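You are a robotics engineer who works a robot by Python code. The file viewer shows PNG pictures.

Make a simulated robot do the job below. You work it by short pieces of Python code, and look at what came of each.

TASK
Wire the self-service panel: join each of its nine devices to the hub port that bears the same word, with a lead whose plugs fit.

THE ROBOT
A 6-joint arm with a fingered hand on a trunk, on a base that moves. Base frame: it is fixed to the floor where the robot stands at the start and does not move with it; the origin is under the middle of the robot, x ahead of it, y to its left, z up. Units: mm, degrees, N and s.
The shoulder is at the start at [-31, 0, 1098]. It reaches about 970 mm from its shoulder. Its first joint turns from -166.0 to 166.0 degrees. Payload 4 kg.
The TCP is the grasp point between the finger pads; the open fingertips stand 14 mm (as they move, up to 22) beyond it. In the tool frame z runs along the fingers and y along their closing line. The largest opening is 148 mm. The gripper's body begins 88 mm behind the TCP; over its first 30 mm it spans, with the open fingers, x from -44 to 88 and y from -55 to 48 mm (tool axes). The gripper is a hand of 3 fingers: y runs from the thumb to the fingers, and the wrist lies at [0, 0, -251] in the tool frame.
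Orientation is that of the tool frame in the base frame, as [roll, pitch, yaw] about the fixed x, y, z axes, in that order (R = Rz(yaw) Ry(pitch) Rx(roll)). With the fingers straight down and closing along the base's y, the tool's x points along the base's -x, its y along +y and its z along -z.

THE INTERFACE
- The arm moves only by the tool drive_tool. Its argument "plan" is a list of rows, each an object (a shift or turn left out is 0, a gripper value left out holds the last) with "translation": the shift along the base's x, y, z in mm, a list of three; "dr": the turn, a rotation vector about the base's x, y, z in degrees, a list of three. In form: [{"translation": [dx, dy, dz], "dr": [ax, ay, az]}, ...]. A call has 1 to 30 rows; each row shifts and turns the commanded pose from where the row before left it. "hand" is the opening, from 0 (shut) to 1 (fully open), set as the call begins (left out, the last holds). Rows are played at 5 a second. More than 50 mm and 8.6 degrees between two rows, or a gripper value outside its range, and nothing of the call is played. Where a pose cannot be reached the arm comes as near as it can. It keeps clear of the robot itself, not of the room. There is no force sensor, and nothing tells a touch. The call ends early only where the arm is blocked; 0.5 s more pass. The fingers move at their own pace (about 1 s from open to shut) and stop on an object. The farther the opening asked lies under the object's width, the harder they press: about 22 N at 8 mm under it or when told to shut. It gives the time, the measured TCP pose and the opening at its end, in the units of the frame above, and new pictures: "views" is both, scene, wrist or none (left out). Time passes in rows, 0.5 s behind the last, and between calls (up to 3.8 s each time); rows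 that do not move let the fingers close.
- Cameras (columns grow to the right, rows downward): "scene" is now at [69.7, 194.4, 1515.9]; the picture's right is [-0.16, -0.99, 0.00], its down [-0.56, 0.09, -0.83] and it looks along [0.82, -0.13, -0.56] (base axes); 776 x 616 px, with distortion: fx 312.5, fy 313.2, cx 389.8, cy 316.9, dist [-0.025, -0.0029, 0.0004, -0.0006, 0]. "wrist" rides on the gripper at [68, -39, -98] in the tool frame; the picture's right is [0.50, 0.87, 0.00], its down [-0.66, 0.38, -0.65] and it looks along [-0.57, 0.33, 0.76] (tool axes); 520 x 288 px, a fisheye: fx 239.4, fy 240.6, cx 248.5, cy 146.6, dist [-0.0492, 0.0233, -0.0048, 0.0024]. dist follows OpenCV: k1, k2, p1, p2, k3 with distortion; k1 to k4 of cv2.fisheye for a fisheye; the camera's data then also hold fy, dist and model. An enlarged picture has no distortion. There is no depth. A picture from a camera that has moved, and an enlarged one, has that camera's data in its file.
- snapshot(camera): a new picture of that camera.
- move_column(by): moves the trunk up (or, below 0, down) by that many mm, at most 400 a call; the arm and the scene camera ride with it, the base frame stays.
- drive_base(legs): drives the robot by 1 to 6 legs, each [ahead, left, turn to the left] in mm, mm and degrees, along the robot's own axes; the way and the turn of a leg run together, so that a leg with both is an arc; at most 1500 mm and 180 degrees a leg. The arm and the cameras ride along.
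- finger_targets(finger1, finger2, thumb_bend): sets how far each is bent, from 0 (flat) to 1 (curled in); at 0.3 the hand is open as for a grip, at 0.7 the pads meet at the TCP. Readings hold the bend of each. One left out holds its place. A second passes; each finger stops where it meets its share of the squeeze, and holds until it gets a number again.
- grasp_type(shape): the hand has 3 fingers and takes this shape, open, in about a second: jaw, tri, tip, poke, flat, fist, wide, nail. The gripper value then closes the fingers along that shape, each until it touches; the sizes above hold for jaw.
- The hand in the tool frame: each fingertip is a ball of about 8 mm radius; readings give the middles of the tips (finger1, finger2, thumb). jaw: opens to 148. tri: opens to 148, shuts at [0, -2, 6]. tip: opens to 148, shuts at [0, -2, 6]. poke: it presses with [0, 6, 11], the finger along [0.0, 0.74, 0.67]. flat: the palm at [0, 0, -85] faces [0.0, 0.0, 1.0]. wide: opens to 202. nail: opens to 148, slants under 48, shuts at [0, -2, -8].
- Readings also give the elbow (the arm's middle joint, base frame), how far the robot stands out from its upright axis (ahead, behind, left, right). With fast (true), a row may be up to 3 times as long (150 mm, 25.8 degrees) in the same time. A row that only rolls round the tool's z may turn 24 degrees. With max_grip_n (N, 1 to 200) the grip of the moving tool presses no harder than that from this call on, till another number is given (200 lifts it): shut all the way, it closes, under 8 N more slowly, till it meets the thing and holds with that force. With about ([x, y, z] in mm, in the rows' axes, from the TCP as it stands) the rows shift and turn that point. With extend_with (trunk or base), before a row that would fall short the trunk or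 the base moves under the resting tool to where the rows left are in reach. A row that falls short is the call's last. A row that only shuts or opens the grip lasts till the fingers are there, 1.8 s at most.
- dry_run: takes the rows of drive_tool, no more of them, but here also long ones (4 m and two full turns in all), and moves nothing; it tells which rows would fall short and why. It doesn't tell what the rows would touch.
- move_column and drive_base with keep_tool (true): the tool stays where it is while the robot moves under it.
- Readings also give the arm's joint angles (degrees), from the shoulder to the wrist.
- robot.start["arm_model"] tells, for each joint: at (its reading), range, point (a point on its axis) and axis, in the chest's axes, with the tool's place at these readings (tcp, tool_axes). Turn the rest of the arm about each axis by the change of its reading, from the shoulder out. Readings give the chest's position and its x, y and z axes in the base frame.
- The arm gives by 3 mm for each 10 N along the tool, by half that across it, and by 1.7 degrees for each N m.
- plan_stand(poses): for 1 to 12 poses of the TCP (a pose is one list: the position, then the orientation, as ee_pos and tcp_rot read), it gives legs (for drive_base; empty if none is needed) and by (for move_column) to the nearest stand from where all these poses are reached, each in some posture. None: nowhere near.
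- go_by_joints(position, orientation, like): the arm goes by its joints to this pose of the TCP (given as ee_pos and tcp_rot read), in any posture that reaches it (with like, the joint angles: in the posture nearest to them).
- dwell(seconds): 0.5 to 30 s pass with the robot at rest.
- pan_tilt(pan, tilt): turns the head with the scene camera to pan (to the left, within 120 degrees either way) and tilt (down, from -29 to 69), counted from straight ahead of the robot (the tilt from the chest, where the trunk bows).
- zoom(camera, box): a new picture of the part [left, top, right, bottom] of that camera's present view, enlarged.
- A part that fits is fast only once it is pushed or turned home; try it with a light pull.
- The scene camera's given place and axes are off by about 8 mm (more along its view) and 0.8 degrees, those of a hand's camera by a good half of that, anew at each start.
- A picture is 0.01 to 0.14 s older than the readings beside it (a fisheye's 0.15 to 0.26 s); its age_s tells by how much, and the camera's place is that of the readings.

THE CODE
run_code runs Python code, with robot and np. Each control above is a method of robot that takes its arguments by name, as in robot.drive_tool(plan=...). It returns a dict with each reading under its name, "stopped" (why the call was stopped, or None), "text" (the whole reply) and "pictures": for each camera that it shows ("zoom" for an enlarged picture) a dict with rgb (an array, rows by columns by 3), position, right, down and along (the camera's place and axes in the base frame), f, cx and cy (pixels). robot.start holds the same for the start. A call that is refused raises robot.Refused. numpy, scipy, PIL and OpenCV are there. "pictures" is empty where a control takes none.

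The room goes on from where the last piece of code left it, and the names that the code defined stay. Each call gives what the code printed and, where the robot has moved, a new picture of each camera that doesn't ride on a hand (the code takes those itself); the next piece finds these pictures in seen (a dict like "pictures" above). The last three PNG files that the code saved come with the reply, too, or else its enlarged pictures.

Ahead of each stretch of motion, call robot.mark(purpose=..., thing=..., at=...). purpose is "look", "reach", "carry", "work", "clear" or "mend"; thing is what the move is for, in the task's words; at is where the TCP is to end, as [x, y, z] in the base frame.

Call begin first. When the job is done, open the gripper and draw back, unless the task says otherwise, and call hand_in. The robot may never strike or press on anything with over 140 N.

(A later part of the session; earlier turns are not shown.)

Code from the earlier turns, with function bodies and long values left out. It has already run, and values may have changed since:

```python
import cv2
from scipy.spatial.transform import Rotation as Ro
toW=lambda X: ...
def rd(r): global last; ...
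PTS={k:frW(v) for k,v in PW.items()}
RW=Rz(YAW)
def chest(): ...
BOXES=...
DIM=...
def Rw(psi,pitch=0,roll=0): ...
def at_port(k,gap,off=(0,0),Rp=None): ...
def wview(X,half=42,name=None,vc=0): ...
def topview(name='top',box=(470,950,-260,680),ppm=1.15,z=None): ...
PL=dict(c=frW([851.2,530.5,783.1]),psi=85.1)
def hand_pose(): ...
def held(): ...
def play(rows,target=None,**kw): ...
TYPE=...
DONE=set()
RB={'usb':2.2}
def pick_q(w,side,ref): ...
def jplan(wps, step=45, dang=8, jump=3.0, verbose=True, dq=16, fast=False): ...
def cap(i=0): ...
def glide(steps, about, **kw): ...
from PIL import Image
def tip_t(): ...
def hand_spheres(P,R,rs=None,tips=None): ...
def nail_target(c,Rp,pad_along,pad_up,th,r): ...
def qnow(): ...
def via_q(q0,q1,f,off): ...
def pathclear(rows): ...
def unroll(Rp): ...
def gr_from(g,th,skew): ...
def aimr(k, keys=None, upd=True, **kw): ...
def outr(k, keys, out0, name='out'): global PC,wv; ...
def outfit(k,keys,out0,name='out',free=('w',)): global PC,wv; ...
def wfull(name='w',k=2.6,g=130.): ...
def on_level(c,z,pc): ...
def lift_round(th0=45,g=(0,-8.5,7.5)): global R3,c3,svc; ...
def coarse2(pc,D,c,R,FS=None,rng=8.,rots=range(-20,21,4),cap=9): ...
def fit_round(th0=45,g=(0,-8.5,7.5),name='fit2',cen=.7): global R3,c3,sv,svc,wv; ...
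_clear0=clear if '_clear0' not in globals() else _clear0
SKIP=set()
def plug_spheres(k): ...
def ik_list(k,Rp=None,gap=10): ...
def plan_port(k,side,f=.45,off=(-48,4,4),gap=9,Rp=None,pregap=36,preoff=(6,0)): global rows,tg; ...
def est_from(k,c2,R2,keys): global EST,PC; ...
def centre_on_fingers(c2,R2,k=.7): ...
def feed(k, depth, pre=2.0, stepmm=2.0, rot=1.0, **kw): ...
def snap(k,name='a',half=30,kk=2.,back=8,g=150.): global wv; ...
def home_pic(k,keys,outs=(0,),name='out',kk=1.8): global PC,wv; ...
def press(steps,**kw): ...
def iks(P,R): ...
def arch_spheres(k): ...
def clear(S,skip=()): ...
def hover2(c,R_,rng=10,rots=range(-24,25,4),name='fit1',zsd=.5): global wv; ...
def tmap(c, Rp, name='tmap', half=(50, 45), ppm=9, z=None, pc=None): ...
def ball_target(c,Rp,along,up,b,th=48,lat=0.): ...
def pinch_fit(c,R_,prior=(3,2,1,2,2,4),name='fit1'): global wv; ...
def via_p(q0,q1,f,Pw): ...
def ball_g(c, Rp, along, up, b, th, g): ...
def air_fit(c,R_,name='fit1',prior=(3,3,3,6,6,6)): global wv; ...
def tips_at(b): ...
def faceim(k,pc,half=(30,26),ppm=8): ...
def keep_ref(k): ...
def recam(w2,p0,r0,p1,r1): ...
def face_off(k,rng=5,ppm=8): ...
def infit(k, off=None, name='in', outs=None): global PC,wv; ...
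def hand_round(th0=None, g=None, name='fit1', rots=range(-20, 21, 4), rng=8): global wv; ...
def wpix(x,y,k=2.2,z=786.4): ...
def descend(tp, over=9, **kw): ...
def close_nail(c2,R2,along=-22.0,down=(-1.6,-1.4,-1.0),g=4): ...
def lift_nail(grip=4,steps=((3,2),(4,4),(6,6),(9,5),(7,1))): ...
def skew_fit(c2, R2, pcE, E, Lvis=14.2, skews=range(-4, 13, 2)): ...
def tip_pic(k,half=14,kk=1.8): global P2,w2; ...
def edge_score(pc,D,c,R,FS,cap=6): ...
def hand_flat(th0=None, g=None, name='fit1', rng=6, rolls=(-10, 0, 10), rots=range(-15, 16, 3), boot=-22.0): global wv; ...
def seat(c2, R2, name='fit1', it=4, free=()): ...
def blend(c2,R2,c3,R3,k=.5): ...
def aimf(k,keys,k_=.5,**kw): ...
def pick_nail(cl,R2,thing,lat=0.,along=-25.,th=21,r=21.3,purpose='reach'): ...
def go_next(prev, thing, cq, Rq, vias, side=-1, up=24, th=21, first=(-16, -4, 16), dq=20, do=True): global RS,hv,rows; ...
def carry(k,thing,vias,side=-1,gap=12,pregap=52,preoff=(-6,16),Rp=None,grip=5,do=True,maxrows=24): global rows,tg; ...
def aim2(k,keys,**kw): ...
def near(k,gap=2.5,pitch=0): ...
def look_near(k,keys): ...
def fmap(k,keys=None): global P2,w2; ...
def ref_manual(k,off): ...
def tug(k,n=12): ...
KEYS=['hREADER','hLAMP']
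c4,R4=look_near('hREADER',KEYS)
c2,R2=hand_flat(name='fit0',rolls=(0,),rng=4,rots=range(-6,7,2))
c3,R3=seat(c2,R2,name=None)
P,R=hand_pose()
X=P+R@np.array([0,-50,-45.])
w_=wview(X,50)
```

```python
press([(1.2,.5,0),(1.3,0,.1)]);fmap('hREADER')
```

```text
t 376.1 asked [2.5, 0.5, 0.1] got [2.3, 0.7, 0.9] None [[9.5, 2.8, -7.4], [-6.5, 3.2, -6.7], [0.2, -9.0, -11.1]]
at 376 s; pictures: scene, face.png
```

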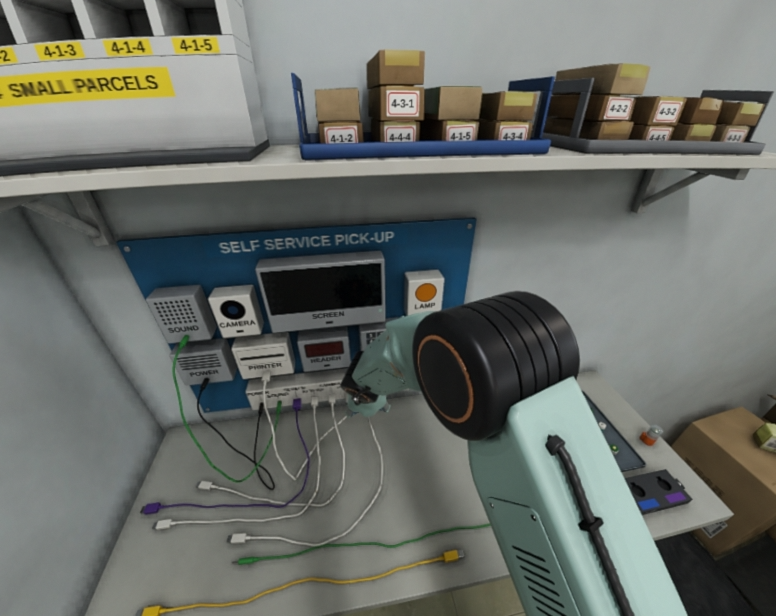

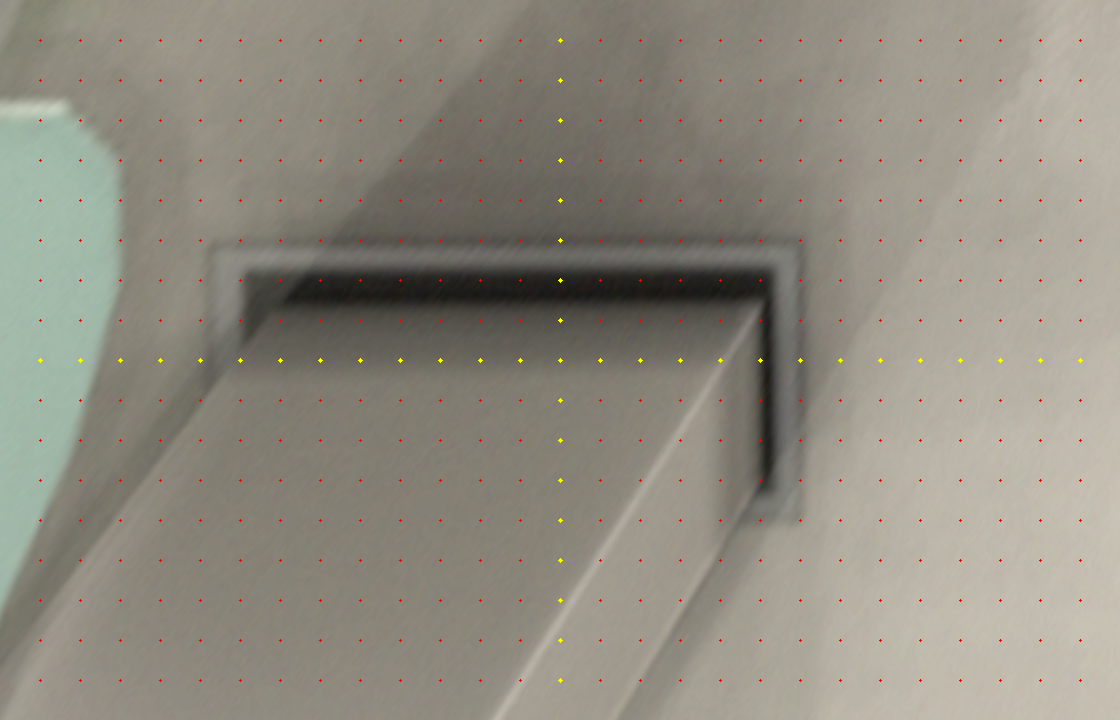

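```python
import inspect
P,R=hand_pose();c,R_=held();print(P,c,R_)
```

```text
[855.8 -27.7 883.6] [873.5 -31.3 888.7] [[ 1.   0.2 -0.1]
 [-0.2  1.   0.1]
 [ 0.1 -0.   1. ]]
at 376 s; pictures: none, as the robot has not moved
```

```python
np.set_printoptions(precision=2,suppress=True)
print(toW(P),toW(c)-toW(PTS['hREADER']),Ro.from_matrix(RW.T@R_).as_euler('xyz',degrees=True),Ro.from_matrix(RW.T@R).as_euler('xyz',degrees=True),qnow())
snap('hREADER','a')
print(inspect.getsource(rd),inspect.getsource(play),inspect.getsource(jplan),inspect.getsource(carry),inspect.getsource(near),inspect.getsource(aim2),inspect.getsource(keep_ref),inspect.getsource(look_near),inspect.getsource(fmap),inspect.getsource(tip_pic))
```

```text
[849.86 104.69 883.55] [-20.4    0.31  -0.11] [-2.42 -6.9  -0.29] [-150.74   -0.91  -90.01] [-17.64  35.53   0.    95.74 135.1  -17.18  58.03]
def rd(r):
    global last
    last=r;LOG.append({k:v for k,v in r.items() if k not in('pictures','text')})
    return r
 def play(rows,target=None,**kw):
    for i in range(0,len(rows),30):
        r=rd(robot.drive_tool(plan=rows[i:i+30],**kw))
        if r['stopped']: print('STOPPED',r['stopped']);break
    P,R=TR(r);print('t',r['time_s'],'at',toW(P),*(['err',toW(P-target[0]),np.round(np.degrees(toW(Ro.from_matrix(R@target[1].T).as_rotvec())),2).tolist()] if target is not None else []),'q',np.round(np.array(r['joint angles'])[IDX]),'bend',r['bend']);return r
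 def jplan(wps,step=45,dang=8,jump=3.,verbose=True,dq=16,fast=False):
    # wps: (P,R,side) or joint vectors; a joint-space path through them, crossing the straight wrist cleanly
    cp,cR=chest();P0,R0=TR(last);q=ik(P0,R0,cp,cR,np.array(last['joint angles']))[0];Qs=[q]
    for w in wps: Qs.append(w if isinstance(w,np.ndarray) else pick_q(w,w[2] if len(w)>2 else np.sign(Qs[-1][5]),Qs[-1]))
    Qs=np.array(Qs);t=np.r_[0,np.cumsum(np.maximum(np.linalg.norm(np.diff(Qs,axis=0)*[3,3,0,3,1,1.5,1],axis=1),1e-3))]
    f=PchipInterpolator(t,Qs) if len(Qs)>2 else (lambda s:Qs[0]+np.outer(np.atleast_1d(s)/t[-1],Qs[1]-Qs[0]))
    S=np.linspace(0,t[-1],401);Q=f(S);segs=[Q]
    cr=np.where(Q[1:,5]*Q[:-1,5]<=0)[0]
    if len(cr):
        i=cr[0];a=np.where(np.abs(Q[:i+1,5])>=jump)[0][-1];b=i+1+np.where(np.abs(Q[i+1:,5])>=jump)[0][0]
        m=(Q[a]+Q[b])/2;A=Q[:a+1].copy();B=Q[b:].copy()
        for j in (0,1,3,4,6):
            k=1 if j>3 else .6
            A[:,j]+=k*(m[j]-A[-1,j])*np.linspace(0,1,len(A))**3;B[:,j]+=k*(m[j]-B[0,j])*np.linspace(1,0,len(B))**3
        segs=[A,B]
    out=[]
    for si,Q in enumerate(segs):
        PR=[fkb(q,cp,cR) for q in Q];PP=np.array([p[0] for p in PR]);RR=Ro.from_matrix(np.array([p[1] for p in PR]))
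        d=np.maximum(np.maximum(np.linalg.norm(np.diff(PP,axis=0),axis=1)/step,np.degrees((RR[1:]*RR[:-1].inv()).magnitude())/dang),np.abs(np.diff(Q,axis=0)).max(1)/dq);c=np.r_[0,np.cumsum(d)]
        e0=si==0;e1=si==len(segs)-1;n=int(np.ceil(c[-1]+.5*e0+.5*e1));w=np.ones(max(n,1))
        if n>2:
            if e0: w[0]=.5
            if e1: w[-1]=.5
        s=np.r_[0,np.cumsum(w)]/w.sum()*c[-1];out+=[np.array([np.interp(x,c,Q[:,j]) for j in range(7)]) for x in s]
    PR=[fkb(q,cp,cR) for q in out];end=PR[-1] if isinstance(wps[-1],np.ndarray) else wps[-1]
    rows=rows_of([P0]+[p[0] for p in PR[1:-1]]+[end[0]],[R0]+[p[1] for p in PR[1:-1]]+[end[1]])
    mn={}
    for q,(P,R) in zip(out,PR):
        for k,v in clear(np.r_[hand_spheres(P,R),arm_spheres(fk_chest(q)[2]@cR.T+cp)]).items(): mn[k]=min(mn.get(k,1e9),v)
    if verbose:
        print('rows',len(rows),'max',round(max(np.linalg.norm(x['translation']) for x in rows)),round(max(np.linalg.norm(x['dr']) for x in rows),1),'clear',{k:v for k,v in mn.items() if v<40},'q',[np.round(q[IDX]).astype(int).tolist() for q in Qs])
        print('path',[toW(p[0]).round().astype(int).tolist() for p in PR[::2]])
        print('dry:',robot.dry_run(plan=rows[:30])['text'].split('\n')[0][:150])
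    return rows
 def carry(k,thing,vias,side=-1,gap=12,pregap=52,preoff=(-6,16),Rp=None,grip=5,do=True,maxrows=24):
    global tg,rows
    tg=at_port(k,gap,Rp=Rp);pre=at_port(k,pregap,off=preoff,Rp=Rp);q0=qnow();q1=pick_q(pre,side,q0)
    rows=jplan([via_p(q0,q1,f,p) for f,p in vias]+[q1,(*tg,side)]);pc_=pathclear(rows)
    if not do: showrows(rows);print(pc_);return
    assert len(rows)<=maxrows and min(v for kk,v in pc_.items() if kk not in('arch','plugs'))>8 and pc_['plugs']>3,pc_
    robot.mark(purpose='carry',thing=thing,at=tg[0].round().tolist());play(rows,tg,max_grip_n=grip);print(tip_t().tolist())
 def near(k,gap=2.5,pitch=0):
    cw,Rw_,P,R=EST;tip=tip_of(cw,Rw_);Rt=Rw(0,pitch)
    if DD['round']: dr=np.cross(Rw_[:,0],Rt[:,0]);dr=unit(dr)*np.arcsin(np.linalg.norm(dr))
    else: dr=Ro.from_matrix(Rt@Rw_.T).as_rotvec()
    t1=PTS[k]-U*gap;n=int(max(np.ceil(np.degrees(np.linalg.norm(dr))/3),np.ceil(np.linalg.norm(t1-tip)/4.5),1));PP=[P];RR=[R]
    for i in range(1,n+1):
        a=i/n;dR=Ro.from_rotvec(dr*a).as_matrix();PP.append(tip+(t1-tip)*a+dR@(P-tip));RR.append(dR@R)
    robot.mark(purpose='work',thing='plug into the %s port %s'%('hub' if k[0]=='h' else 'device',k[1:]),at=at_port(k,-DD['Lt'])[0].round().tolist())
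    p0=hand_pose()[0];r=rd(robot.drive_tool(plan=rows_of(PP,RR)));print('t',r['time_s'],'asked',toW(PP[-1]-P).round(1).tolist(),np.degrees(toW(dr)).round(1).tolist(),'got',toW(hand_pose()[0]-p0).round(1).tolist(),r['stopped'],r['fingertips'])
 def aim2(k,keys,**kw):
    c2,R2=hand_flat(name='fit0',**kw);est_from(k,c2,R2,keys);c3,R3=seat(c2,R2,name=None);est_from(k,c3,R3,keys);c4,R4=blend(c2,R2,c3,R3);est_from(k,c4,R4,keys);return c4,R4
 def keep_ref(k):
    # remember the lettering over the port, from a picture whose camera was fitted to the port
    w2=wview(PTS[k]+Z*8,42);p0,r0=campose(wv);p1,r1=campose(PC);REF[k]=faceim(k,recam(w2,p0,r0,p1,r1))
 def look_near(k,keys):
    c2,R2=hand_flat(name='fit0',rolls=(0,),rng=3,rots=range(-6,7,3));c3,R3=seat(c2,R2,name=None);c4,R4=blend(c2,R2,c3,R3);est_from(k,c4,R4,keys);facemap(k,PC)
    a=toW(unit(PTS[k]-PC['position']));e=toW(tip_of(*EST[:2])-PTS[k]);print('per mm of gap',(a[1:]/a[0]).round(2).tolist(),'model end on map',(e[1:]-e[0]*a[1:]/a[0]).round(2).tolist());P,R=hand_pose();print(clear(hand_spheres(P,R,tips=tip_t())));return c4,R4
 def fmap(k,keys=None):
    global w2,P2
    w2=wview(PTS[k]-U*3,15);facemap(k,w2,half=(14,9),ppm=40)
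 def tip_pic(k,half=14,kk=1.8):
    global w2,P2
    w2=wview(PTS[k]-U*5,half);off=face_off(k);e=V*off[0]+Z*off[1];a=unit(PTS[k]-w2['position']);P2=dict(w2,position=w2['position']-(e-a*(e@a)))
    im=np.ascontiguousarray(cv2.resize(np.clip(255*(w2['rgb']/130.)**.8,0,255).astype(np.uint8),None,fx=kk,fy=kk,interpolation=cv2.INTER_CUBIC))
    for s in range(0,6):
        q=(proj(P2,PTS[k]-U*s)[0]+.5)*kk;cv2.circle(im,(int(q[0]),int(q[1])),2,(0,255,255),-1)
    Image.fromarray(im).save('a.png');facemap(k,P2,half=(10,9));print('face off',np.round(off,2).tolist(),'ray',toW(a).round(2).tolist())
at 376 s; pictures: a.png
```

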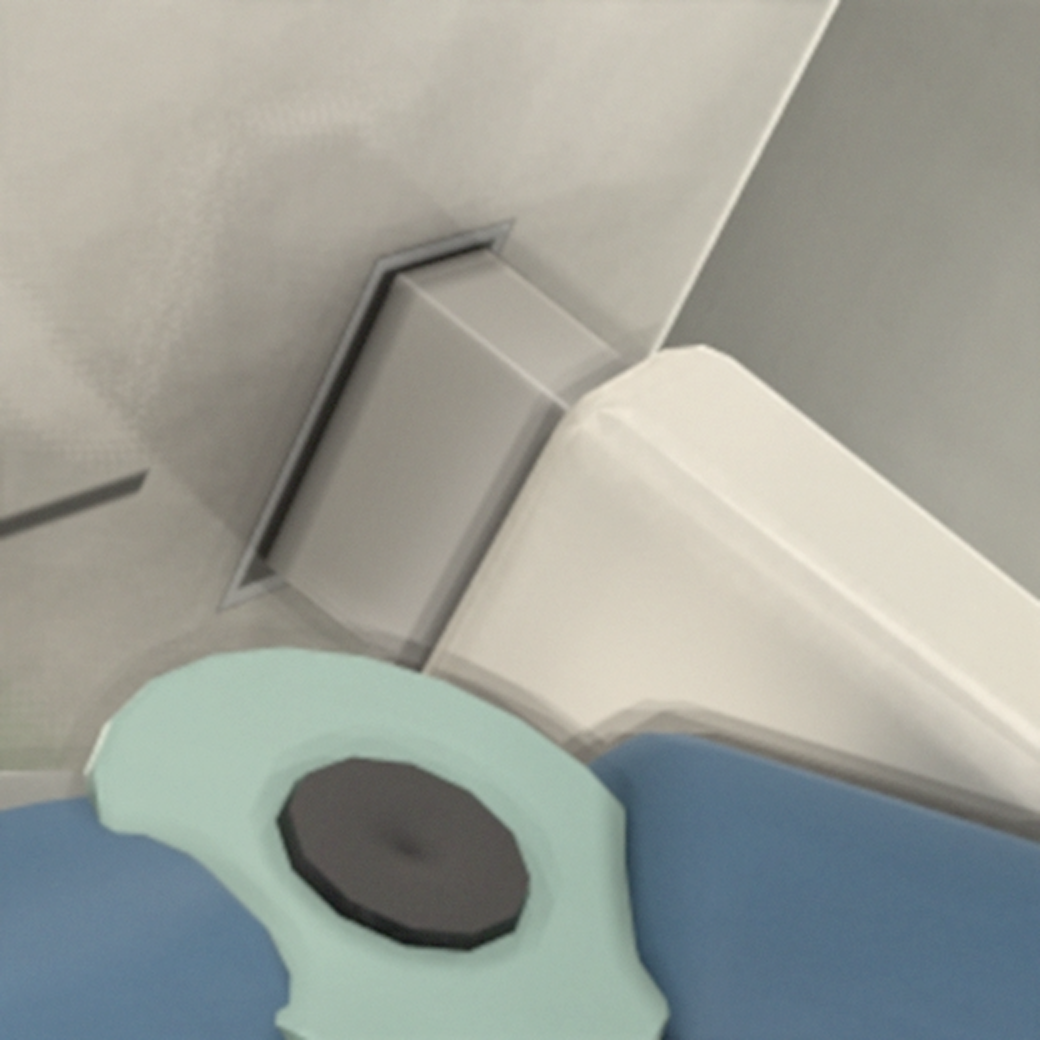

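```python
P,R=hand_pose();c,R_=held();ab=R.T@(c-R_[:,0]*24-P)
glide([((1.8,0,2.9),(0,-5,0),2),((2.7,0,1.7),(0,-7,0),3)],ab,max_grip_n=10)
print(qnow());ci,Ri=infit('hREADER',outs=np.arange(2.5,7,.25));snap('hREADER','a')
```

```text
t 377.5 got [2.7, 0.3, 4.3] asked [4.9, -0.0, 5.9] None [0.74, 0.74, 0.88]
[-18.88  34.37   0.   104.03  68.87 -16.65 124.78]
face off [2.25, 0.62, 0.92]
coarse [3.38, 4.25, 2.0, -3.0]
body front [-4.39, -0.59, 0.03] rpy [1.0, -3.7, 0.4] TCP [-35.3, -0.5, -2.1] tips [[-43.5, -10.1, 0.8], [-42.7, 7.0, 1.2], [-36.7, -0.3, 10.8]]
at 377 s; pictures: scene, in.png, a.png
```

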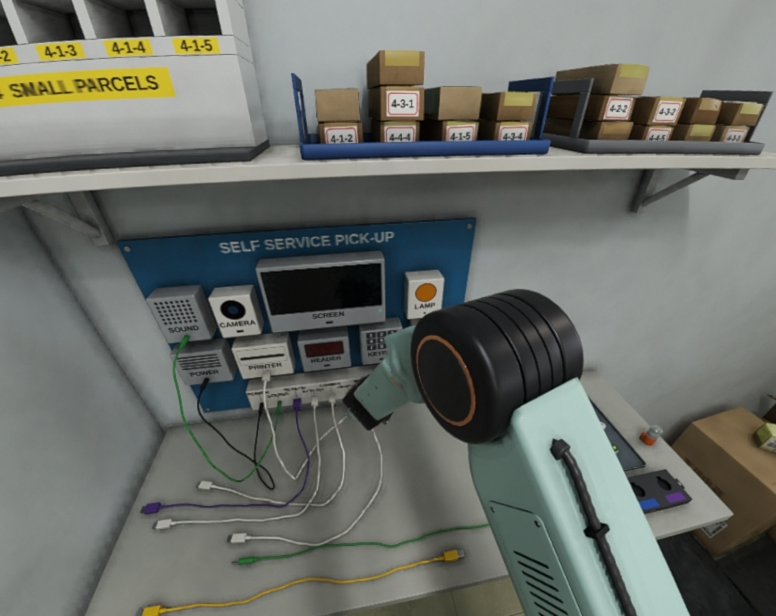

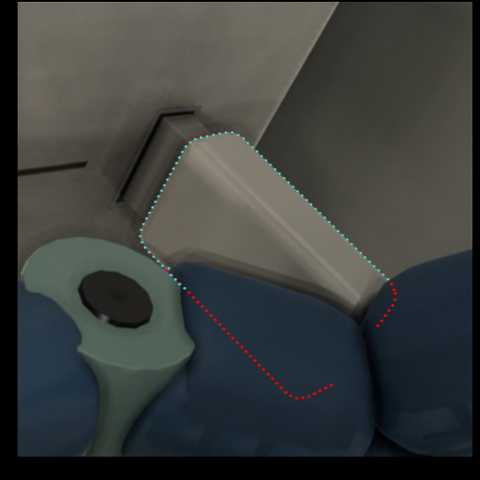

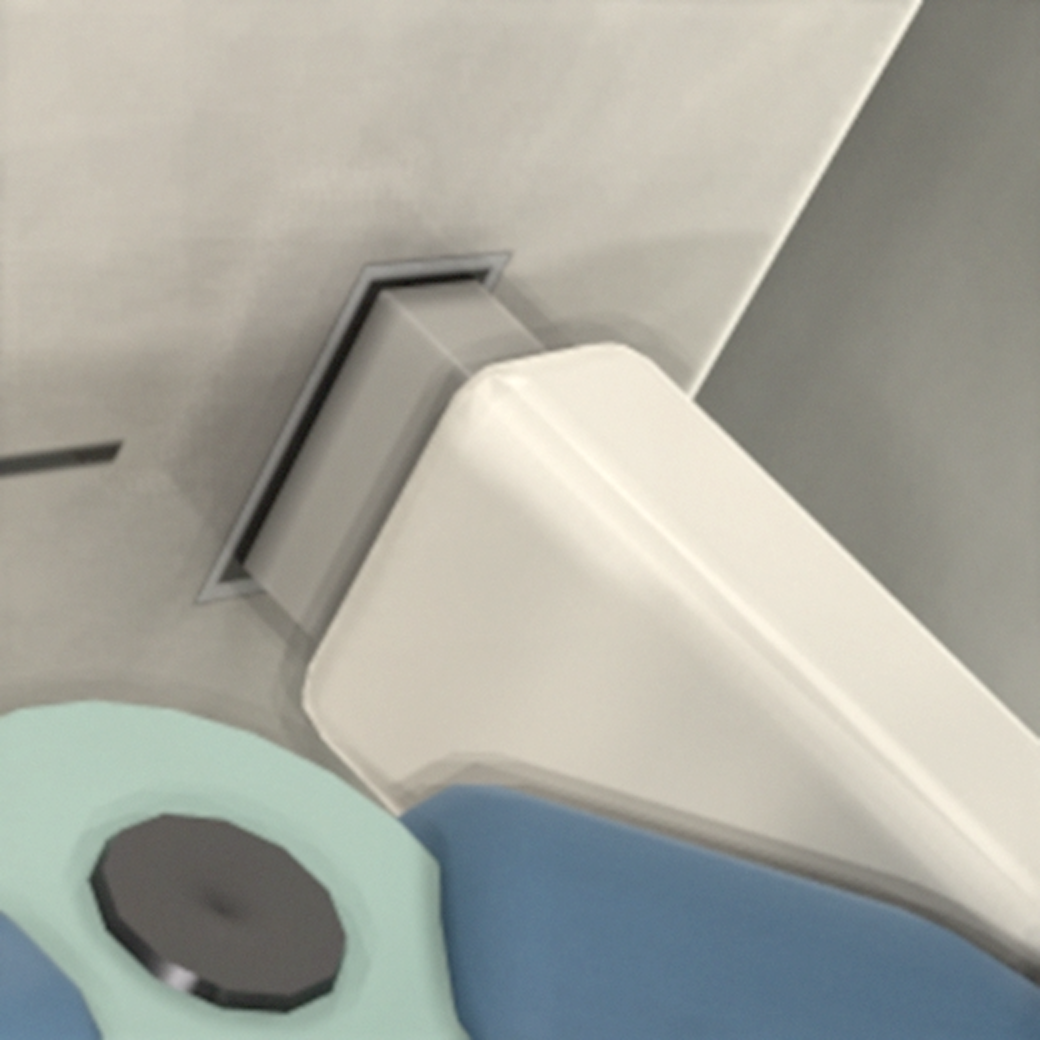

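```python
press([(1.5,.3,.9),(2.5,.3,.6),(2.5,.1,.3),(2.5,0,0)],max_grip_n=20)
ci,Ri=infit('hREADER',outs=np.arange(-1,5,.25));snap('hREADER','a')
```

```text
t 378.5 asked [9.0, 0.7, 1.8] got [5.6, 1.4, 2.6] None [[9.1, 4.6, -7.8], [-7.4, 3.4, -7.4], [0.0, -5.7, -11.0]]
face off [0.75, 1.38, 0.89]
coarse [3.41, 0.0, -3.0, 1.0]
body front [0.01, 0.05, 0.45] rpy [1.3, -0.2, -3.0] TCP [-30.3, 1.8, 0.7] tips [[-38.9, -7.2, 3.7], [-37.7, 9.3, 3.9], [-33.2, 2.0, 12.7]]
at 378 s; pictures: scene, in.png, a.png
```

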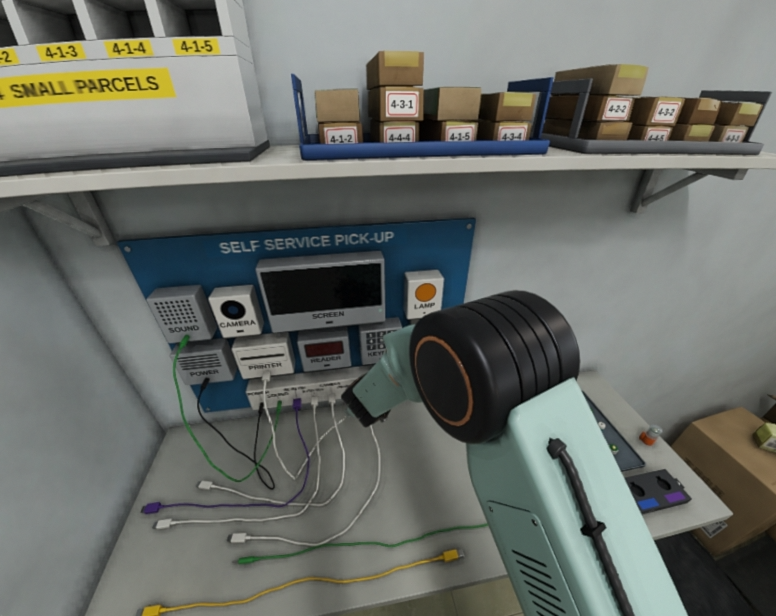

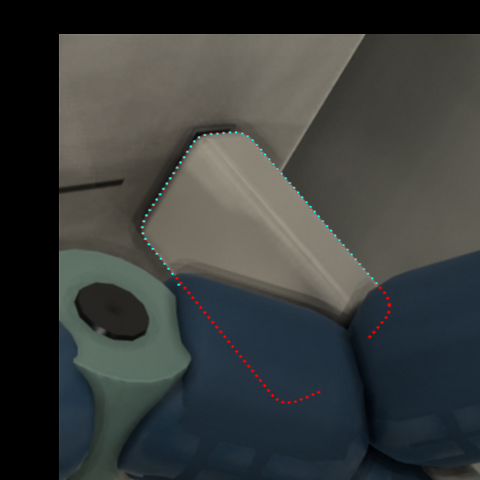

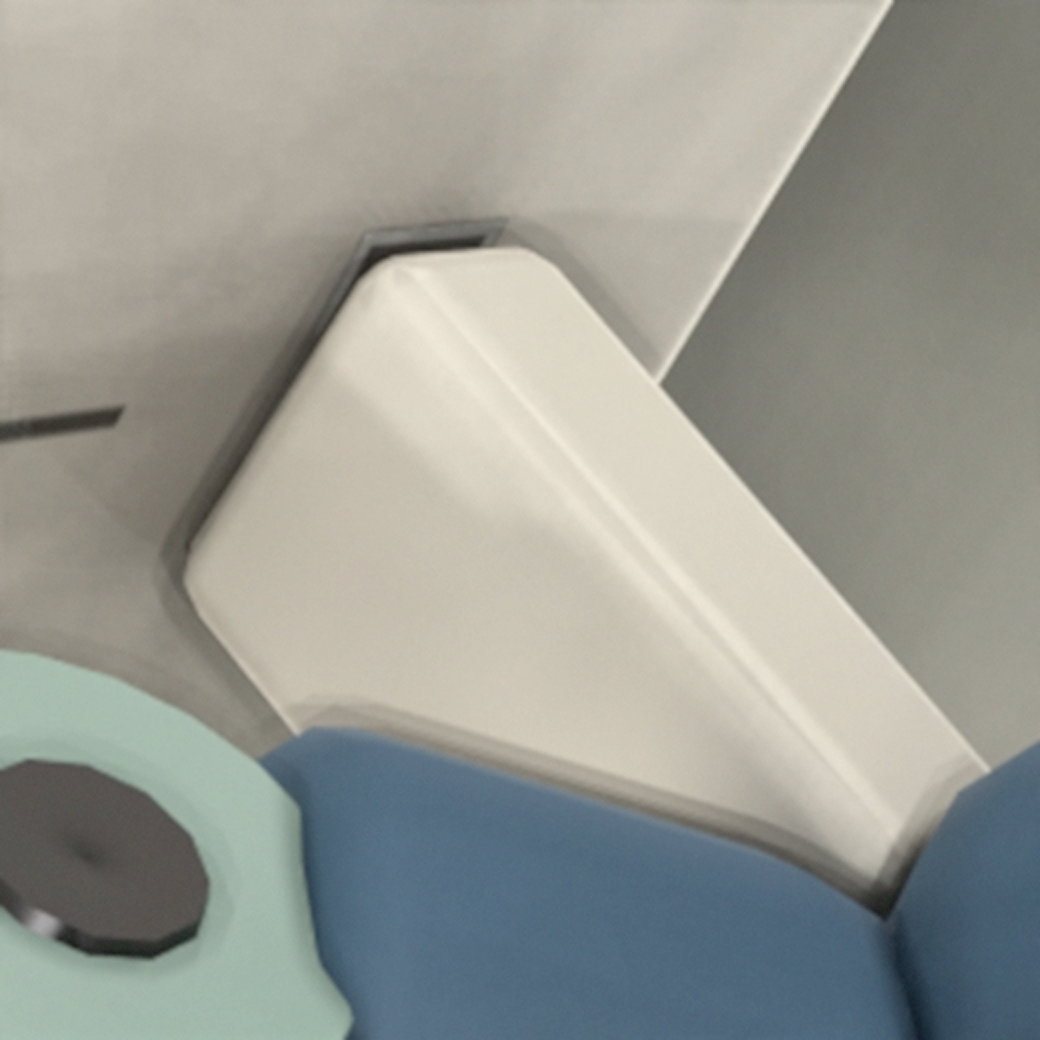

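```python
press([(-3,-.8,-.3),(-4,-.3,0),(-2.8,0,0),(-2,0,0)],max_grip_n=12)
ci,Ri=infit('hREADER',outs=np.arange(-1,5,.25));snap('hREADER','a')
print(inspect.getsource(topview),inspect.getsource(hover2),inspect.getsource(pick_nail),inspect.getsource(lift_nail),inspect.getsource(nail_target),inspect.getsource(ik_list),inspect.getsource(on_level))
```

```text
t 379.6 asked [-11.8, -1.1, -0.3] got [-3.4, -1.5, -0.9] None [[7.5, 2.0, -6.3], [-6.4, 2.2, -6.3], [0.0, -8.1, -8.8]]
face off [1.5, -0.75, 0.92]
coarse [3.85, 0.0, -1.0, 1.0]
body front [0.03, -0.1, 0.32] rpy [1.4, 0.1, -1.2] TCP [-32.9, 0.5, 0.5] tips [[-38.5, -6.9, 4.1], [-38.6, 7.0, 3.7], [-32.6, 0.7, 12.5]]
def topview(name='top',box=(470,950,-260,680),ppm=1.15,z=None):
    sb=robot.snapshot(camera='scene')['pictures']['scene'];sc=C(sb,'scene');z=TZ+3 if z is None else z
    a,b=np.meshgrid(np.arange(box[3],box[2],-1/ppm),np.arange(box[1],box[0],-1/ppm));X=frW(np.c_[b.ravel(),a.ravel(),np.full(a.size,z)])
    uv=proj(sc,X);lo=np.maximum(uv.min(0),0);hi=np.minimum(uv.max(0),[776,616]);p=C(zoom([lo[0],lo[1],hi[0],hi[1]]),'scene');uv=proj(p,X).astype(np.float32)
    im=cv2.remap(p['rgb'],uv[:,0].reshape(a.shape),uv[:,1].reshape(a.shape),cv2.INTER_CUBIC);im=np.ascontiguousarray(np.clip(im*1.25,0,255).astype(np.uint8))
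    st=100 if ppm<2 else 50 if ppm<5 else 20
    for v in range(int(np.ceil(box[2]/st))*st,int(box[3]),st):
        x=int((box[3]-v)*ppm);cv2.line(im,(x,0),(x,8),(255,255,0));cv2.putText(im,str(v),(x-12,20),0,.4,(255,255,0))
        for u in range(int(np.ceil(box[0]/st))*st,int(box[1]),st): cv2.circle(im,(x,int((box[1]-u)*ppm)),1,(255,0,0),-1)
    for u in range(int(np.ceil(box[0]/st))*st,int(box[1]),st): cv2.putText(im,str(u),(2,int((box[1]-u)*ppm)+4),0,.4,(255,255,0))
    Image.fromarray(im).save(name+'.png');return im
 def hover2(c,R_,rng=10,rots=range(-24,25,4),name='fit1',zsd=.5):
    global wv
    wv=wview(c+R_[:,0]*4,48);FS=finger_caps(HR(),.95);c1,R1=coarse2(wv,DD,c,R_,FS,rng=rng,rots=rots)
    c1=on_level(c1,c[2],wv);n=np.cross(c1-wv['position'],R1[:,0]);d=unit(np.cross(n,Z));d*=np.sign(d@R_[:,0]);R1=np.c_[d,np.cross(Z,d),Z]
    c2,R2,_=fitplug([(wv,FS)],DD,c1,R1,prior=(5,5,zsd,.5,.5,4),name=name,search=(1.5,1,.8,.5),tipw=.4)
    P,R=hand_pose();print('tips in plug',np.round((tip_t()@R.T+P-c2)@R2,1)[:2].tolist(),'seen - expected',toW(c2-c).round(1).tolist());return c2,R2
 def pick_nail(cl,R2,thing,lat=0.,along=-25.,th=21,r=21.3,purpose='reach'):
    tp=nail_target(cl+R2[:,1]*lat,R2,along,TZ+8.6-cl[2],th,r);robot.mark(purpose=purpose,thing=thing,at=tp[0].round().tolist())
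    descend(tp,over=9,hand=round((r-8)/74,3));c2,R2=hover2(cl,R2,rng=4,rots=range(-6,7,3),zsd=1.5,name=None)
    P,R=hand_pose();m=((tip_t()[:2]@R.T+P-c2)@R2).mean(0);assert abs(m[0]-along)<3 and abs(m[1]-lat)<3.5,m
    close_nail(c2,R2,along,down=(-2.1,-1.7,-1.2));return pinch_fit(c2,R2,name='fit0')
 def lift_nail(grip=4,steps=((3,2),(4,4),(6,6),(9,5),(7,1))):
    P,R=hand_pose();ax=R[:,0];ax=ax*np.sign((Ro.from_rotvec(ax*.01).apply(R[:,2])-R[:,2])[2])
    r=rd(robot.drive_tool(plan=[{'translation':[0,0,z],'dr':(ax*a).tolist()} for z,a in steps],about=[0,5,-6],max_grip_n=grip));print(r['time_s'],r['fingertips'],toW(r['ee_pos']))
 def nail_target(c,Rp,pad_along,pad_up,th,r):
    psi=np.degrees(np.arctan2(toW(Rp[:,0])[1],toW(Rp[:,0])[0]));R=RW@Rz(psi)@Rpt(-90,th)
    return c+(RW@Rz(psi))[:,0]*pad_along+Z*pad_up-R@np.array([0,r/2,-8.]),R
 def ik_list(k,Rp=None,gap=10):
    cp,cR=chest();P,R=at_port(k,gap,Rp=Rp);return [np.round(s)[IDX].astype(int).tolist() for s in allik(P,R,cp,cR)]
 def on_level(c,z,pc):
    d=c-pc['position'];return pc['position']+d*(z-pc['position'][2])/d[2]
at 380 s; pictures: scene, in.png, a.png
```

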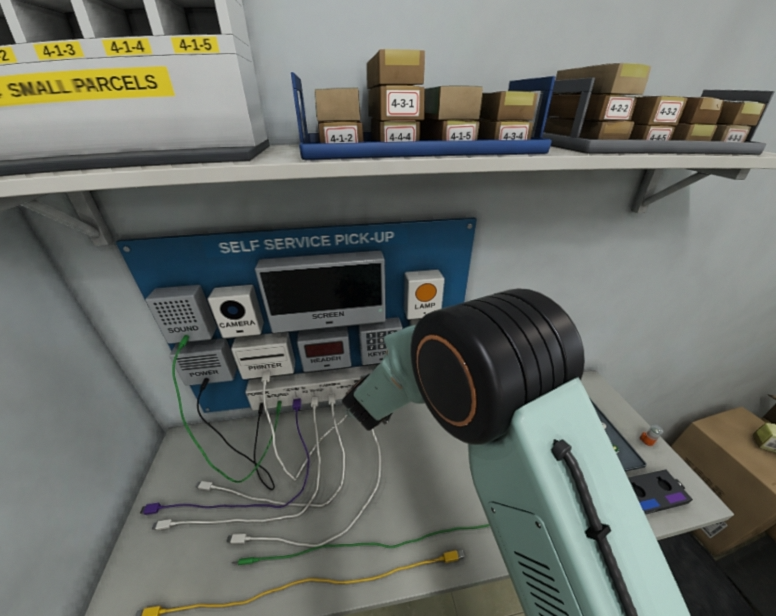

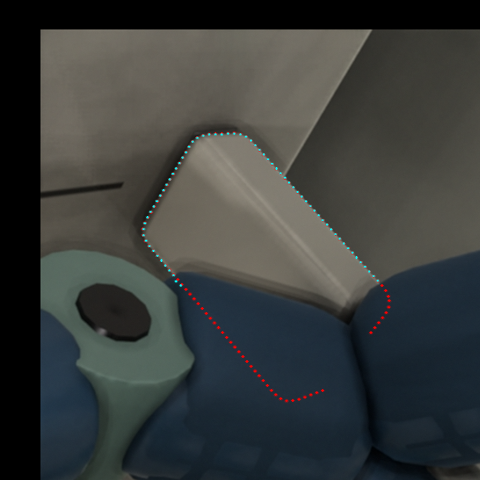

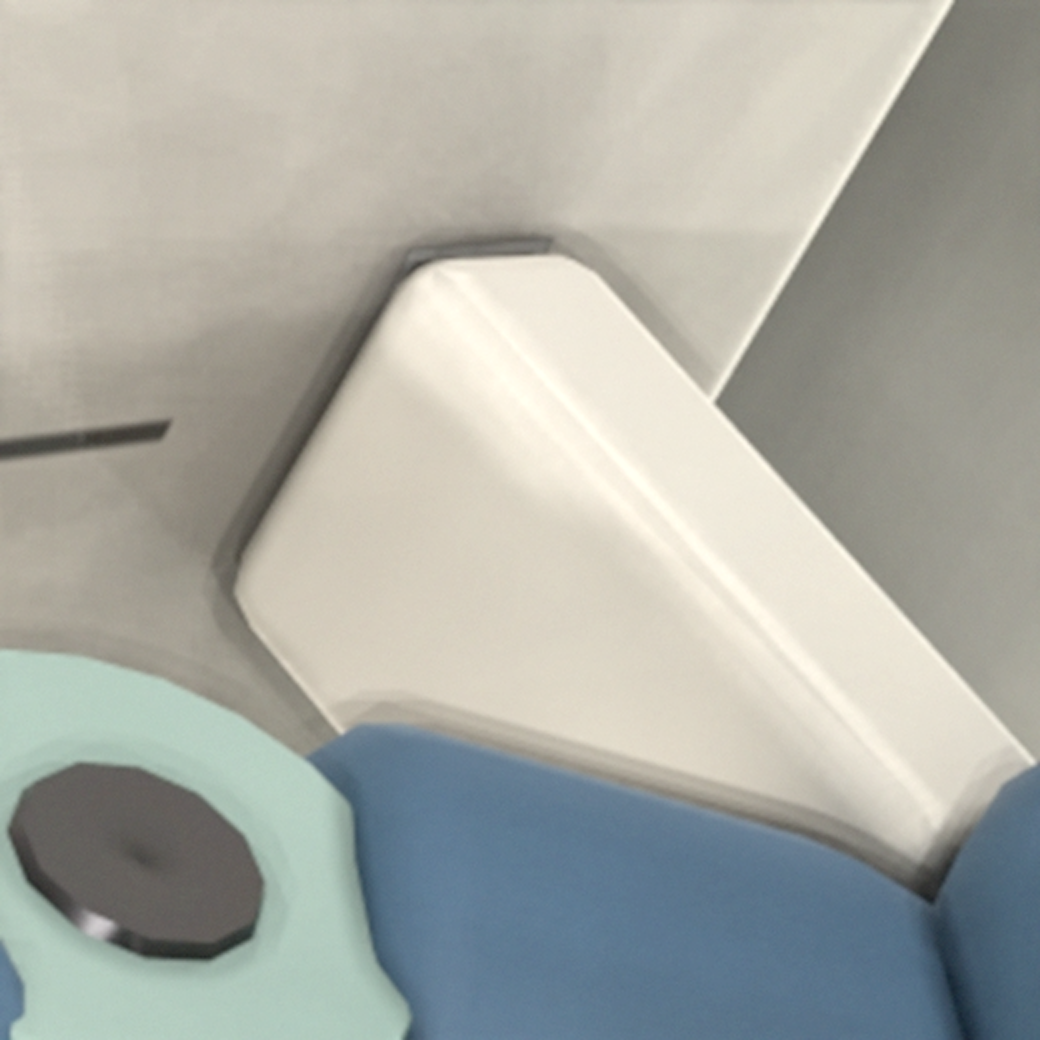

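```python
DONE.add('hREADER');topview()
print(DIM)
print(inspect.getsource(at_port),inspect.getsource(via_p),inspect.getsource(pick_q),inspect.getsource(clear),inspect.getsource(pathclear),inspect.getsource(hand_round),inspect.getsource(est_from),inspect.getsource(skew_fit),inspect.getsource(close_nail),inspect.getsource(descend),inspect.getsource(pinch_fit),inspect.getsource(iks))
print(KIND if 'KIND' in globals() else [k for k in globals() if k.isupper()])
```

```text
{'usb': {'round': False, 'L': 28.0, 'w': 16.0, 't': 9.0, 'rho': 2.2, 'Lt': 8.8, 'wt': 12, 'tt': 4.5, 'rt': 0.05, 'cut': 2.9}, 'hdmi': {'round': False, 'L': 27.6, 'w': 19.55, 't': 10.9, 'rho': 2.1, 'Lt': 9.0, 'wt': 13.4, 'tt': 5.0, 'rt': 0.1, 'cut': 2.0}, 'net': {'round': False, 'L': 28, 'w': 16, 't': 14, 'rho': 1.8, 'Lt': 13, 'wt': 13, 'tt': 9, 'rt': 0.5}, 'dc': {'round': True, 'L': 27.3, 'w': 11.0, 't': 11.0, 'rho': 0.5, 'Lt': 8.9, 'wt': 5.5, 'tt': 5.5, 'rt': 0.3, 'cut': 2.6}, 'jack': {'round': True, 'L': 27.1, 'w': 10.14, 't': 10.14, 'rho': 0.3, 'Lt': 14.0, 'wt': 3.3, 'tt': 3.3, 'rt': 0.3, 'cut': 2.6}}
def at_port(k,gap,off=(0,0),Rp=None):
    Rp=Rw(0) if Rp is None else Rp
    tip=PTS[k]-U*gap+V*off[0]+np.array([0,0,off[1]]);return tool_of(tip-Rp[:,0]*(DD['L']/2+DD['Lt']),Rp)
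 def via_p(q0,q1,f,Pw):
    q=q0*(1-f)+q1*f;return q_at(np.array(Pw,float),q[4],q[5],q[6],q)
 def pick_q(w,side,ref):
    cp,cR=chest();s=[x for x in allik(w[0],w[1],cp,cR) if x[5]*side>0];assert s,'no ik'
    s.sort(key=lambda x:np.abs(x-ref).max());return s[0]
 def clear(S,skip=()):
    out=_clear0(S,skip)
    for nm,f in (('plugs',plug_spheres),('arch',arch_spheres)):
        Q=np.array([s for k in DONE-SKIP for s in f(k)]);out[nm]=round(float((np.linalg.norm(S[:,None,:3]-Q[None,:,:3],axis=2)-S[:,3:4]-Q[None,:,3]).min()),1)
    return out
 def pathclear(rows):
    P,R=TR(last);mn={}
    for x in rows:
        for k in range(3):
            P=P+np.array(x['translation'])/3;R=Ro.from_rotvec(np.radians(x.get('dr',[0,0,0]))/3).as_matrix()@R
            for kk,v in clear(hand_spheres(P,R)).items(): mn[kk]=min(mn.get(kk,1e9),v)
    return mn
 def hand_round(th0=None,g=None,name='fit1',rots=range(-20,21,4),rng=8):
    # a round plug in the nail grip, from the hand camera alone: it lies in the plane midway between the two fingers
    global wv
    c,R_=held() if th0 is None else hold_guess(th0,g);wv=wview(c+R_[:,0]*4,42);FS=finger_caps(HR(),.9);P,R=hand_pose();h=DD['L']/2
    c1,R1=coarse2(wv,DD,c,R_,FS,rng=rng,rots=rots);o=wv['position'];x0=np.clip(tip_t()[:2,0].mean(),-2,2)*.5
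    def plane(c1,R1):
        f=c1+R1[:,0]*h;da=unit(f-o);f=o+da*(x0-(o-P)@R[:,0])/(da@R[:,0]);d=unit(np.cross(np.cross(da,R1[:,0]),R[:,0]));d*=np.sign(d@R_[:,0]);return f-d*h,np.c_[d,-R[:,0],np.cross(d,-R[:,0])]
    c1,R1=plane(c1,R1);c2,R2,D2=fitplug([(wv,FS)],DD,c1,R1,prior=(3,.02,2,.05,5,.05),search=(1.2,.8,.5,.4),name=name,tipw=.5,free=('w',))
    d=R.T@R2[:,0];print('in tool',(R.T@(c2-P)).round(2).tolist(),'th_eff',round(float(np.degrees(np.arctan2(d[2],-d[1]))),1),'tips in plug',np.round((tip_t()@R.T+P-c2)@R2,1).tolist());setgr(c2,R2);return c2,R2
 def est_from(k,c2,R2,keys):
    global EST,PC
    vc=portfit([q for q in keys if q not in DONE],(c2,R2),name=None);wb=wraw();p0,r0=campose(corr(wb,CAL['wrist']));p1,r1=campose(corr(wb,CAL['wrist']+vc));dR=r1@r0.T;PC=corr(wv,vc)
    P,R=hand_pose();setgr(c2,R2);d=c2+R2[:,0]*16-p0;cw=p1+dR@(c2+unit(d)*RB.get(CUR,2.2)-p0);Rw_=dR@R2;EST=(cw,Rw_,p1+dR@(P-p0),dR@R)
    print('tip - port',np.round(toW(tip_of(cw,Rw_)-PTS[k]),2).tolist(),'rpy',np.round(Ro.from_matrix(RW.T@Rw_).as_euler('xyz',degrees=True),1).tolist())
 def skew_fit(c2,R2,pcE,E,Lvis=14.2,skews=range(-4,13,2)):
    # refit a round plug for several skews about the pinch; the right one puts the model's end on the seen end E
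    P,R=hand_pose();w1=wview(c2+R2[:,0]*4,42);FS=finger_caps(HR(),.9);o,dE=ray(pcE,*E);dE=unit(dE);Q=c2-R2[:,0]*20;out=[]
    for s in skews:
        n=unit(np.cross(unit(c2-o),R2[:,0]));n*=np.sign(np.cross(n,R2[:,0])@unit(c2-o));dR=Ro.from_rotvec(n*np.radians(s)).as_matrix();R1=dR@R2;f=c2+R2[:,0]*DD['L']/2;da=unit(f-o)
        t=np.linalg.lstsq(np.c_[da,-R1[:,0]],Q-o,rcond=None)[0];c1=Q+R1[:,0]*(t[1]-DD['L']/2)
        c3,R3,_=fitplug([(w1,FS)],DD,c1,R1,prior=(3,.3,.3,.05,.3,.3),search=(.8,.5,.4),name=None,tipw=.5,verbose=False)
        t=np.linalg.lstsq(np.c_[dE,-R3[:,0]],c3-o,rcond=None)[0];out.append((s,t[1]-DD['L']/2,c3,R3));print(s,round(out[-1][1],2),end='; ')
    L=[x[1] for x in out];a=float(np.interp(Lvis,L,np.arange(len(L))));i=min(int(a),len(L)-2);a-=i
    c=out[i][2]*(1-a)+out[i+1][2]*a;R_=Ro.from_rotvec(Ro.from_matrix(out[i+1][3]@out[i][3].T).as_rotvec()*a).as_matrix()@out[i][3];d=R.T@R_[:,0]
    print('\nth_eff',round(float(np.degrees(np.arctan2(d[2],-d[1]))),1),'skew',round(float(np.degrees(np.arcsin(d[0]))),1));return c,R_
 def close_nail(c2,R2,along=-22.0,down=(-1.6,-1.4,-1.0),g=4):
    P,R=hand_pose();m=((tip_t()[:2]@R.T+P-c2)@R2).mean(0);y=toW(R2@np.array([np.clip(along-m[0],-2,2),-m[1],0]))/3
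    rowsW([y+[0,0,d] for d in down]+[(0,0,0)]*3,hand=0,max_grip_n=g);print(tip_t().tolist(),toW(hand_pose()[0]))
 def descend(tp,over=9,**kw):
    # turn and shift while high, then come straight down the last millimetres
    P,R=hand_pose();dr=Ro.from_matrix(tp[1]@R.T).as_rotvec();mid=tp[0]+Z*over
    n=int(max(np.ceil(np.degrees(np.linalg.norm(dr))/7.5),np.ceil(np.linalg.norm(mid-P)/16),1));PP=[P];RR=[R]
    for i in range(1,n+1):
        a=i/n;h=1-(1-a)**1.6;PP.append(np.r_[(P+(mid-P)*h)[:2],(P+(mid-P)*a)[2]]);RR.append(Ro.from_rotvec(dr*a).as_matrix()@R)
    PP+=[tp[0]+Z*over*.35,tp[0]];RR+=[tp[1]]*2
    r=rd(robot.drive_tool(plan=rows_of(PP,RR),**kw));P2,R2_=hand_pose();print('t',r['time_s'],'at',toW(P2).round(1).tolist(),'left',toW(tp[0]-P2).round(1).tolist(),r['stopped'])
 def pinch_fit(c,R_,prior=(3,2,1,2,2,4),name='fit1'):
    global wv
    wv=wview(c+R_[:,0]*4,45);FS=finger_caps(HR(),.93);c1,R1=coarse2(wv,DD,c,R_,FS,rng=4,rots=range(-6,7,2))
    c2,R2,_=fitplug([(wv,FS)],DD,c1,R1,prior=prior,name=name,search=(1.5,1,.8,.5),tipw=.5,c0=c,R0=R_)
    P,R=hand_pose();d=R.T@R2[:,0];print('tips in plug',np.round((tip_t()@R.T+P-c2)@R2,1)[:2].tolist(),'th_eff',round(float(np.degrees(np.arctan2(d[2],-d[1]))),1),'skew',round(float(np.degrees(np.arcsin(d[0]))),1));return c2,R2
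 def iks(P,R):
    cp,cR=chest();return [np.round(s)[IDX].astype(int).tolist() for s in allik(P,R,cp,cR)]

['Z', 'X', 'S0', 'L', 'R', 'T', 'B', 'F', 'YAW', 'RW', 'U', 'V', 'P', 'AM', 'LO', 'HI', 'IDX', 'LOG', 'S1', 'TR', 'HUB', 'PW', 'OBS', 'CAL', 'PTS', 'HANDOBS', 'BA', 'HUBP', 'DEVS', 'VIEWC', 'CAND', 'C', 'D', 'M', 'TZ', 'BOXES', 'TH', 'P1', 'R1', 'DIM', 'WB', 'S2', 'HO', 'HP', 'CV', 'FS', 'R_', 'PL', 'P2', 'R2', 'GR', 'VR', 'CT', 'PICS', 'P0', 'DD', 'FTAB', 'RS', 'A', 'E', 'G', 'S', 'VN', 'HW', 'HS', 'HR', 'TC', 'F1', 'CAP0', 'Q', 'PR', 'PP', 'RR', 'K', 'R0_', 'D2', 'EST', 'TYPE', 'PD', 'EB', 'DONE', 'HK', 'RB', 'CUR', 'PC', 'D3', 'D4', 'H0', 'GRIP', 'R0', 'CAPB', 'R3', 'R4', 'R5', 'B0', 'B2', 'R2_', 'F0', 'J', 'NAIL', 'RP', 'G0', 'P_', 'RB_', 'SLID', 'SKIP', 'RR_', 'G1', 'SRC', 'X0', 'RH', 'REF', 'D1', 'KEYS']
at 380 s; pictures: top.png
```

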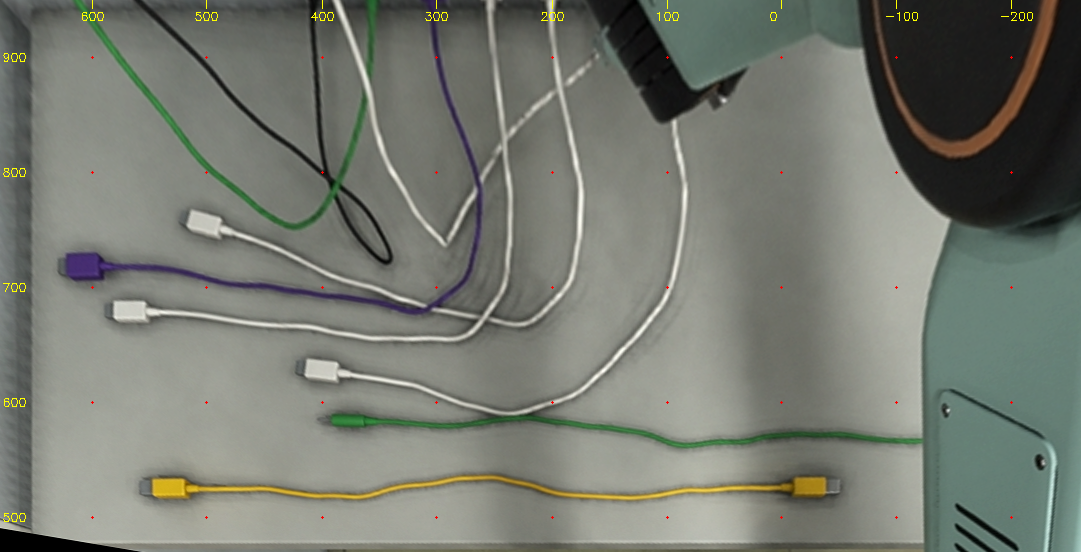

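```python
print(TYPE);print({k:toW(v).round(1).tolist() for k,v in PTS.items()});print(PL if isinstance(PL,dict) else type(PL));print(RB,SKIP);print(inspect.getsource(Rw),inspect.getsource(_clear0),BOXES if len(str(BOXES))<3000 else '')
print(chest(),toW(chest()[0]))
```

```text
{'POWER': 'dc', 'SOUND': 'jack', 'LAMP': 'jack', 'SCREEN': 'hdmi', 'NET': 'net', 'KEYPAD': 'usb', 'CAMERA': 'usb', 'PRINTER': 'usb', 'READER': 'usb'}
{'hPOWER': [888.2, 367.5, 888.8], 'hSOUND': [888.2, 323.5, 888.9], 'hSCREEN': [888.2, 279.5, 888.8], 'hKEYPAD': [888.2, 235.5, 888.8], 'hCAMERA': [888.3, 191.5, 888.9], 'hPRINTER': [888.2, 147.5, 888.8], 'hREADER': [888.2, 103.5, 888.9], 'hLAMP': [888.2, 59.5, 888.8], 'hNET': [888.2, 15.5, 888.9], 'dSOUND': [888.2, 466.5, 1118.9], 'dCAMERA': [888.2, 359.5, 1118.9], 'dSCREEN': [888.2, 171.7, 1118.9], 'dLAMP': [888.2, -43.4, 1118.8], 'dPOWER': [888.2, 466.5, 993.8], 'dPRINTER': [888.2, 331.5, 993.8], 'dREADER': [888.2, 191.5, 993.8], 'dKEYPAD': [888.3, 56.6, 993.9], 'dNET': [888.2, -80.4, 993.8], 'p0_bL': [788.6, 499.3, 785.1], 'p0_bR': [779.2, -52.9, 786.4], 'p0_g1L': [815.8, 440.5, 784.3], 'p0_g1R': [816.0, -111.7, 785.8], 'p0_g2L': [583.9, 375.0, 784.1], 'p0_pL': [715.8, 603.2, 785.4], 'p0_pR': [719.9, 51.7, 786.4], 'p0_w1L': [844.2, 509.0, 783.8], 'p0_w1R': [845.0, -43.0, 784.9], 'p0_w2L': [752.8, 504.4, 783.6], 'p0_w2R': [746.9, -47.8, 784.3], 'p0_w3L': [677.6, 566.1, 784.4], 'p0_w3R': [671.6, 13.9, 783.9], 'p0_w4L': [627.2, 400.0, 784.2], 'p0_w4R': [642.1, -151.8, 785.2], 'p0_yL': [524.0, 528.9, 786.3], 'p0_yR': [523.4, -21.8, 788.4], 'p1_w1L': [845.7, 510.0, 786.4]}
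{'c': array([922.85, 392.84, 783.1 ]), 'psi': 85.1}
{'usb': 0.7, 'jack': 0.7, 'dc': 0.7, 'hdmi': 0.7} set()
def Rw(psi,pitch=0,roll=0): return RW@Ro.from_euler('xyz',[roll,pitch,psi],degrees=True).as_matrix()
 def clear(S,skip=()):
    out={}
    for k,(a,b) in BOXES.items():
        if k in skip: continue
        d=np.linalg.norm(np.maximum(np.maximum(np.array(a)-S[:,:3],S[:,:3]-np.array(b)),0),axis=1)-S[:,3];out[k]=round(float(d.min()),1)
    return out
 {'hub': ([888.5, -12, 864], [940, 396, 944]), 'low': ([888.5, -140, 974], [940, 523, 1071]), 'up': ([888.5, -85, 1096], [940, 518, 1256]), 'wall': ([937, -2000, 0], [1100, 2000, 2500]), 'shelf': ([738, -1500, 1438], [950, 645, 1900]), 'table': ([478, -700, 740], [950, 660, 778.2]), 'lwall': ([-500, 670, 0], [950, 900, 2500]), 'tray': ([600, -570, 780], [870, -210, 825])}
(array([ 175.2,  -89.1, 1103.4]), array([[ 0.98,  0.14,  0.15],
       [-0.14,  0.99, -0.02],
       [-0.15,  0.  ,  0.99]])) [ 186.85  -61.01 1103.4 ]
at 380 s; pictures: none, as the robot has not moved
```

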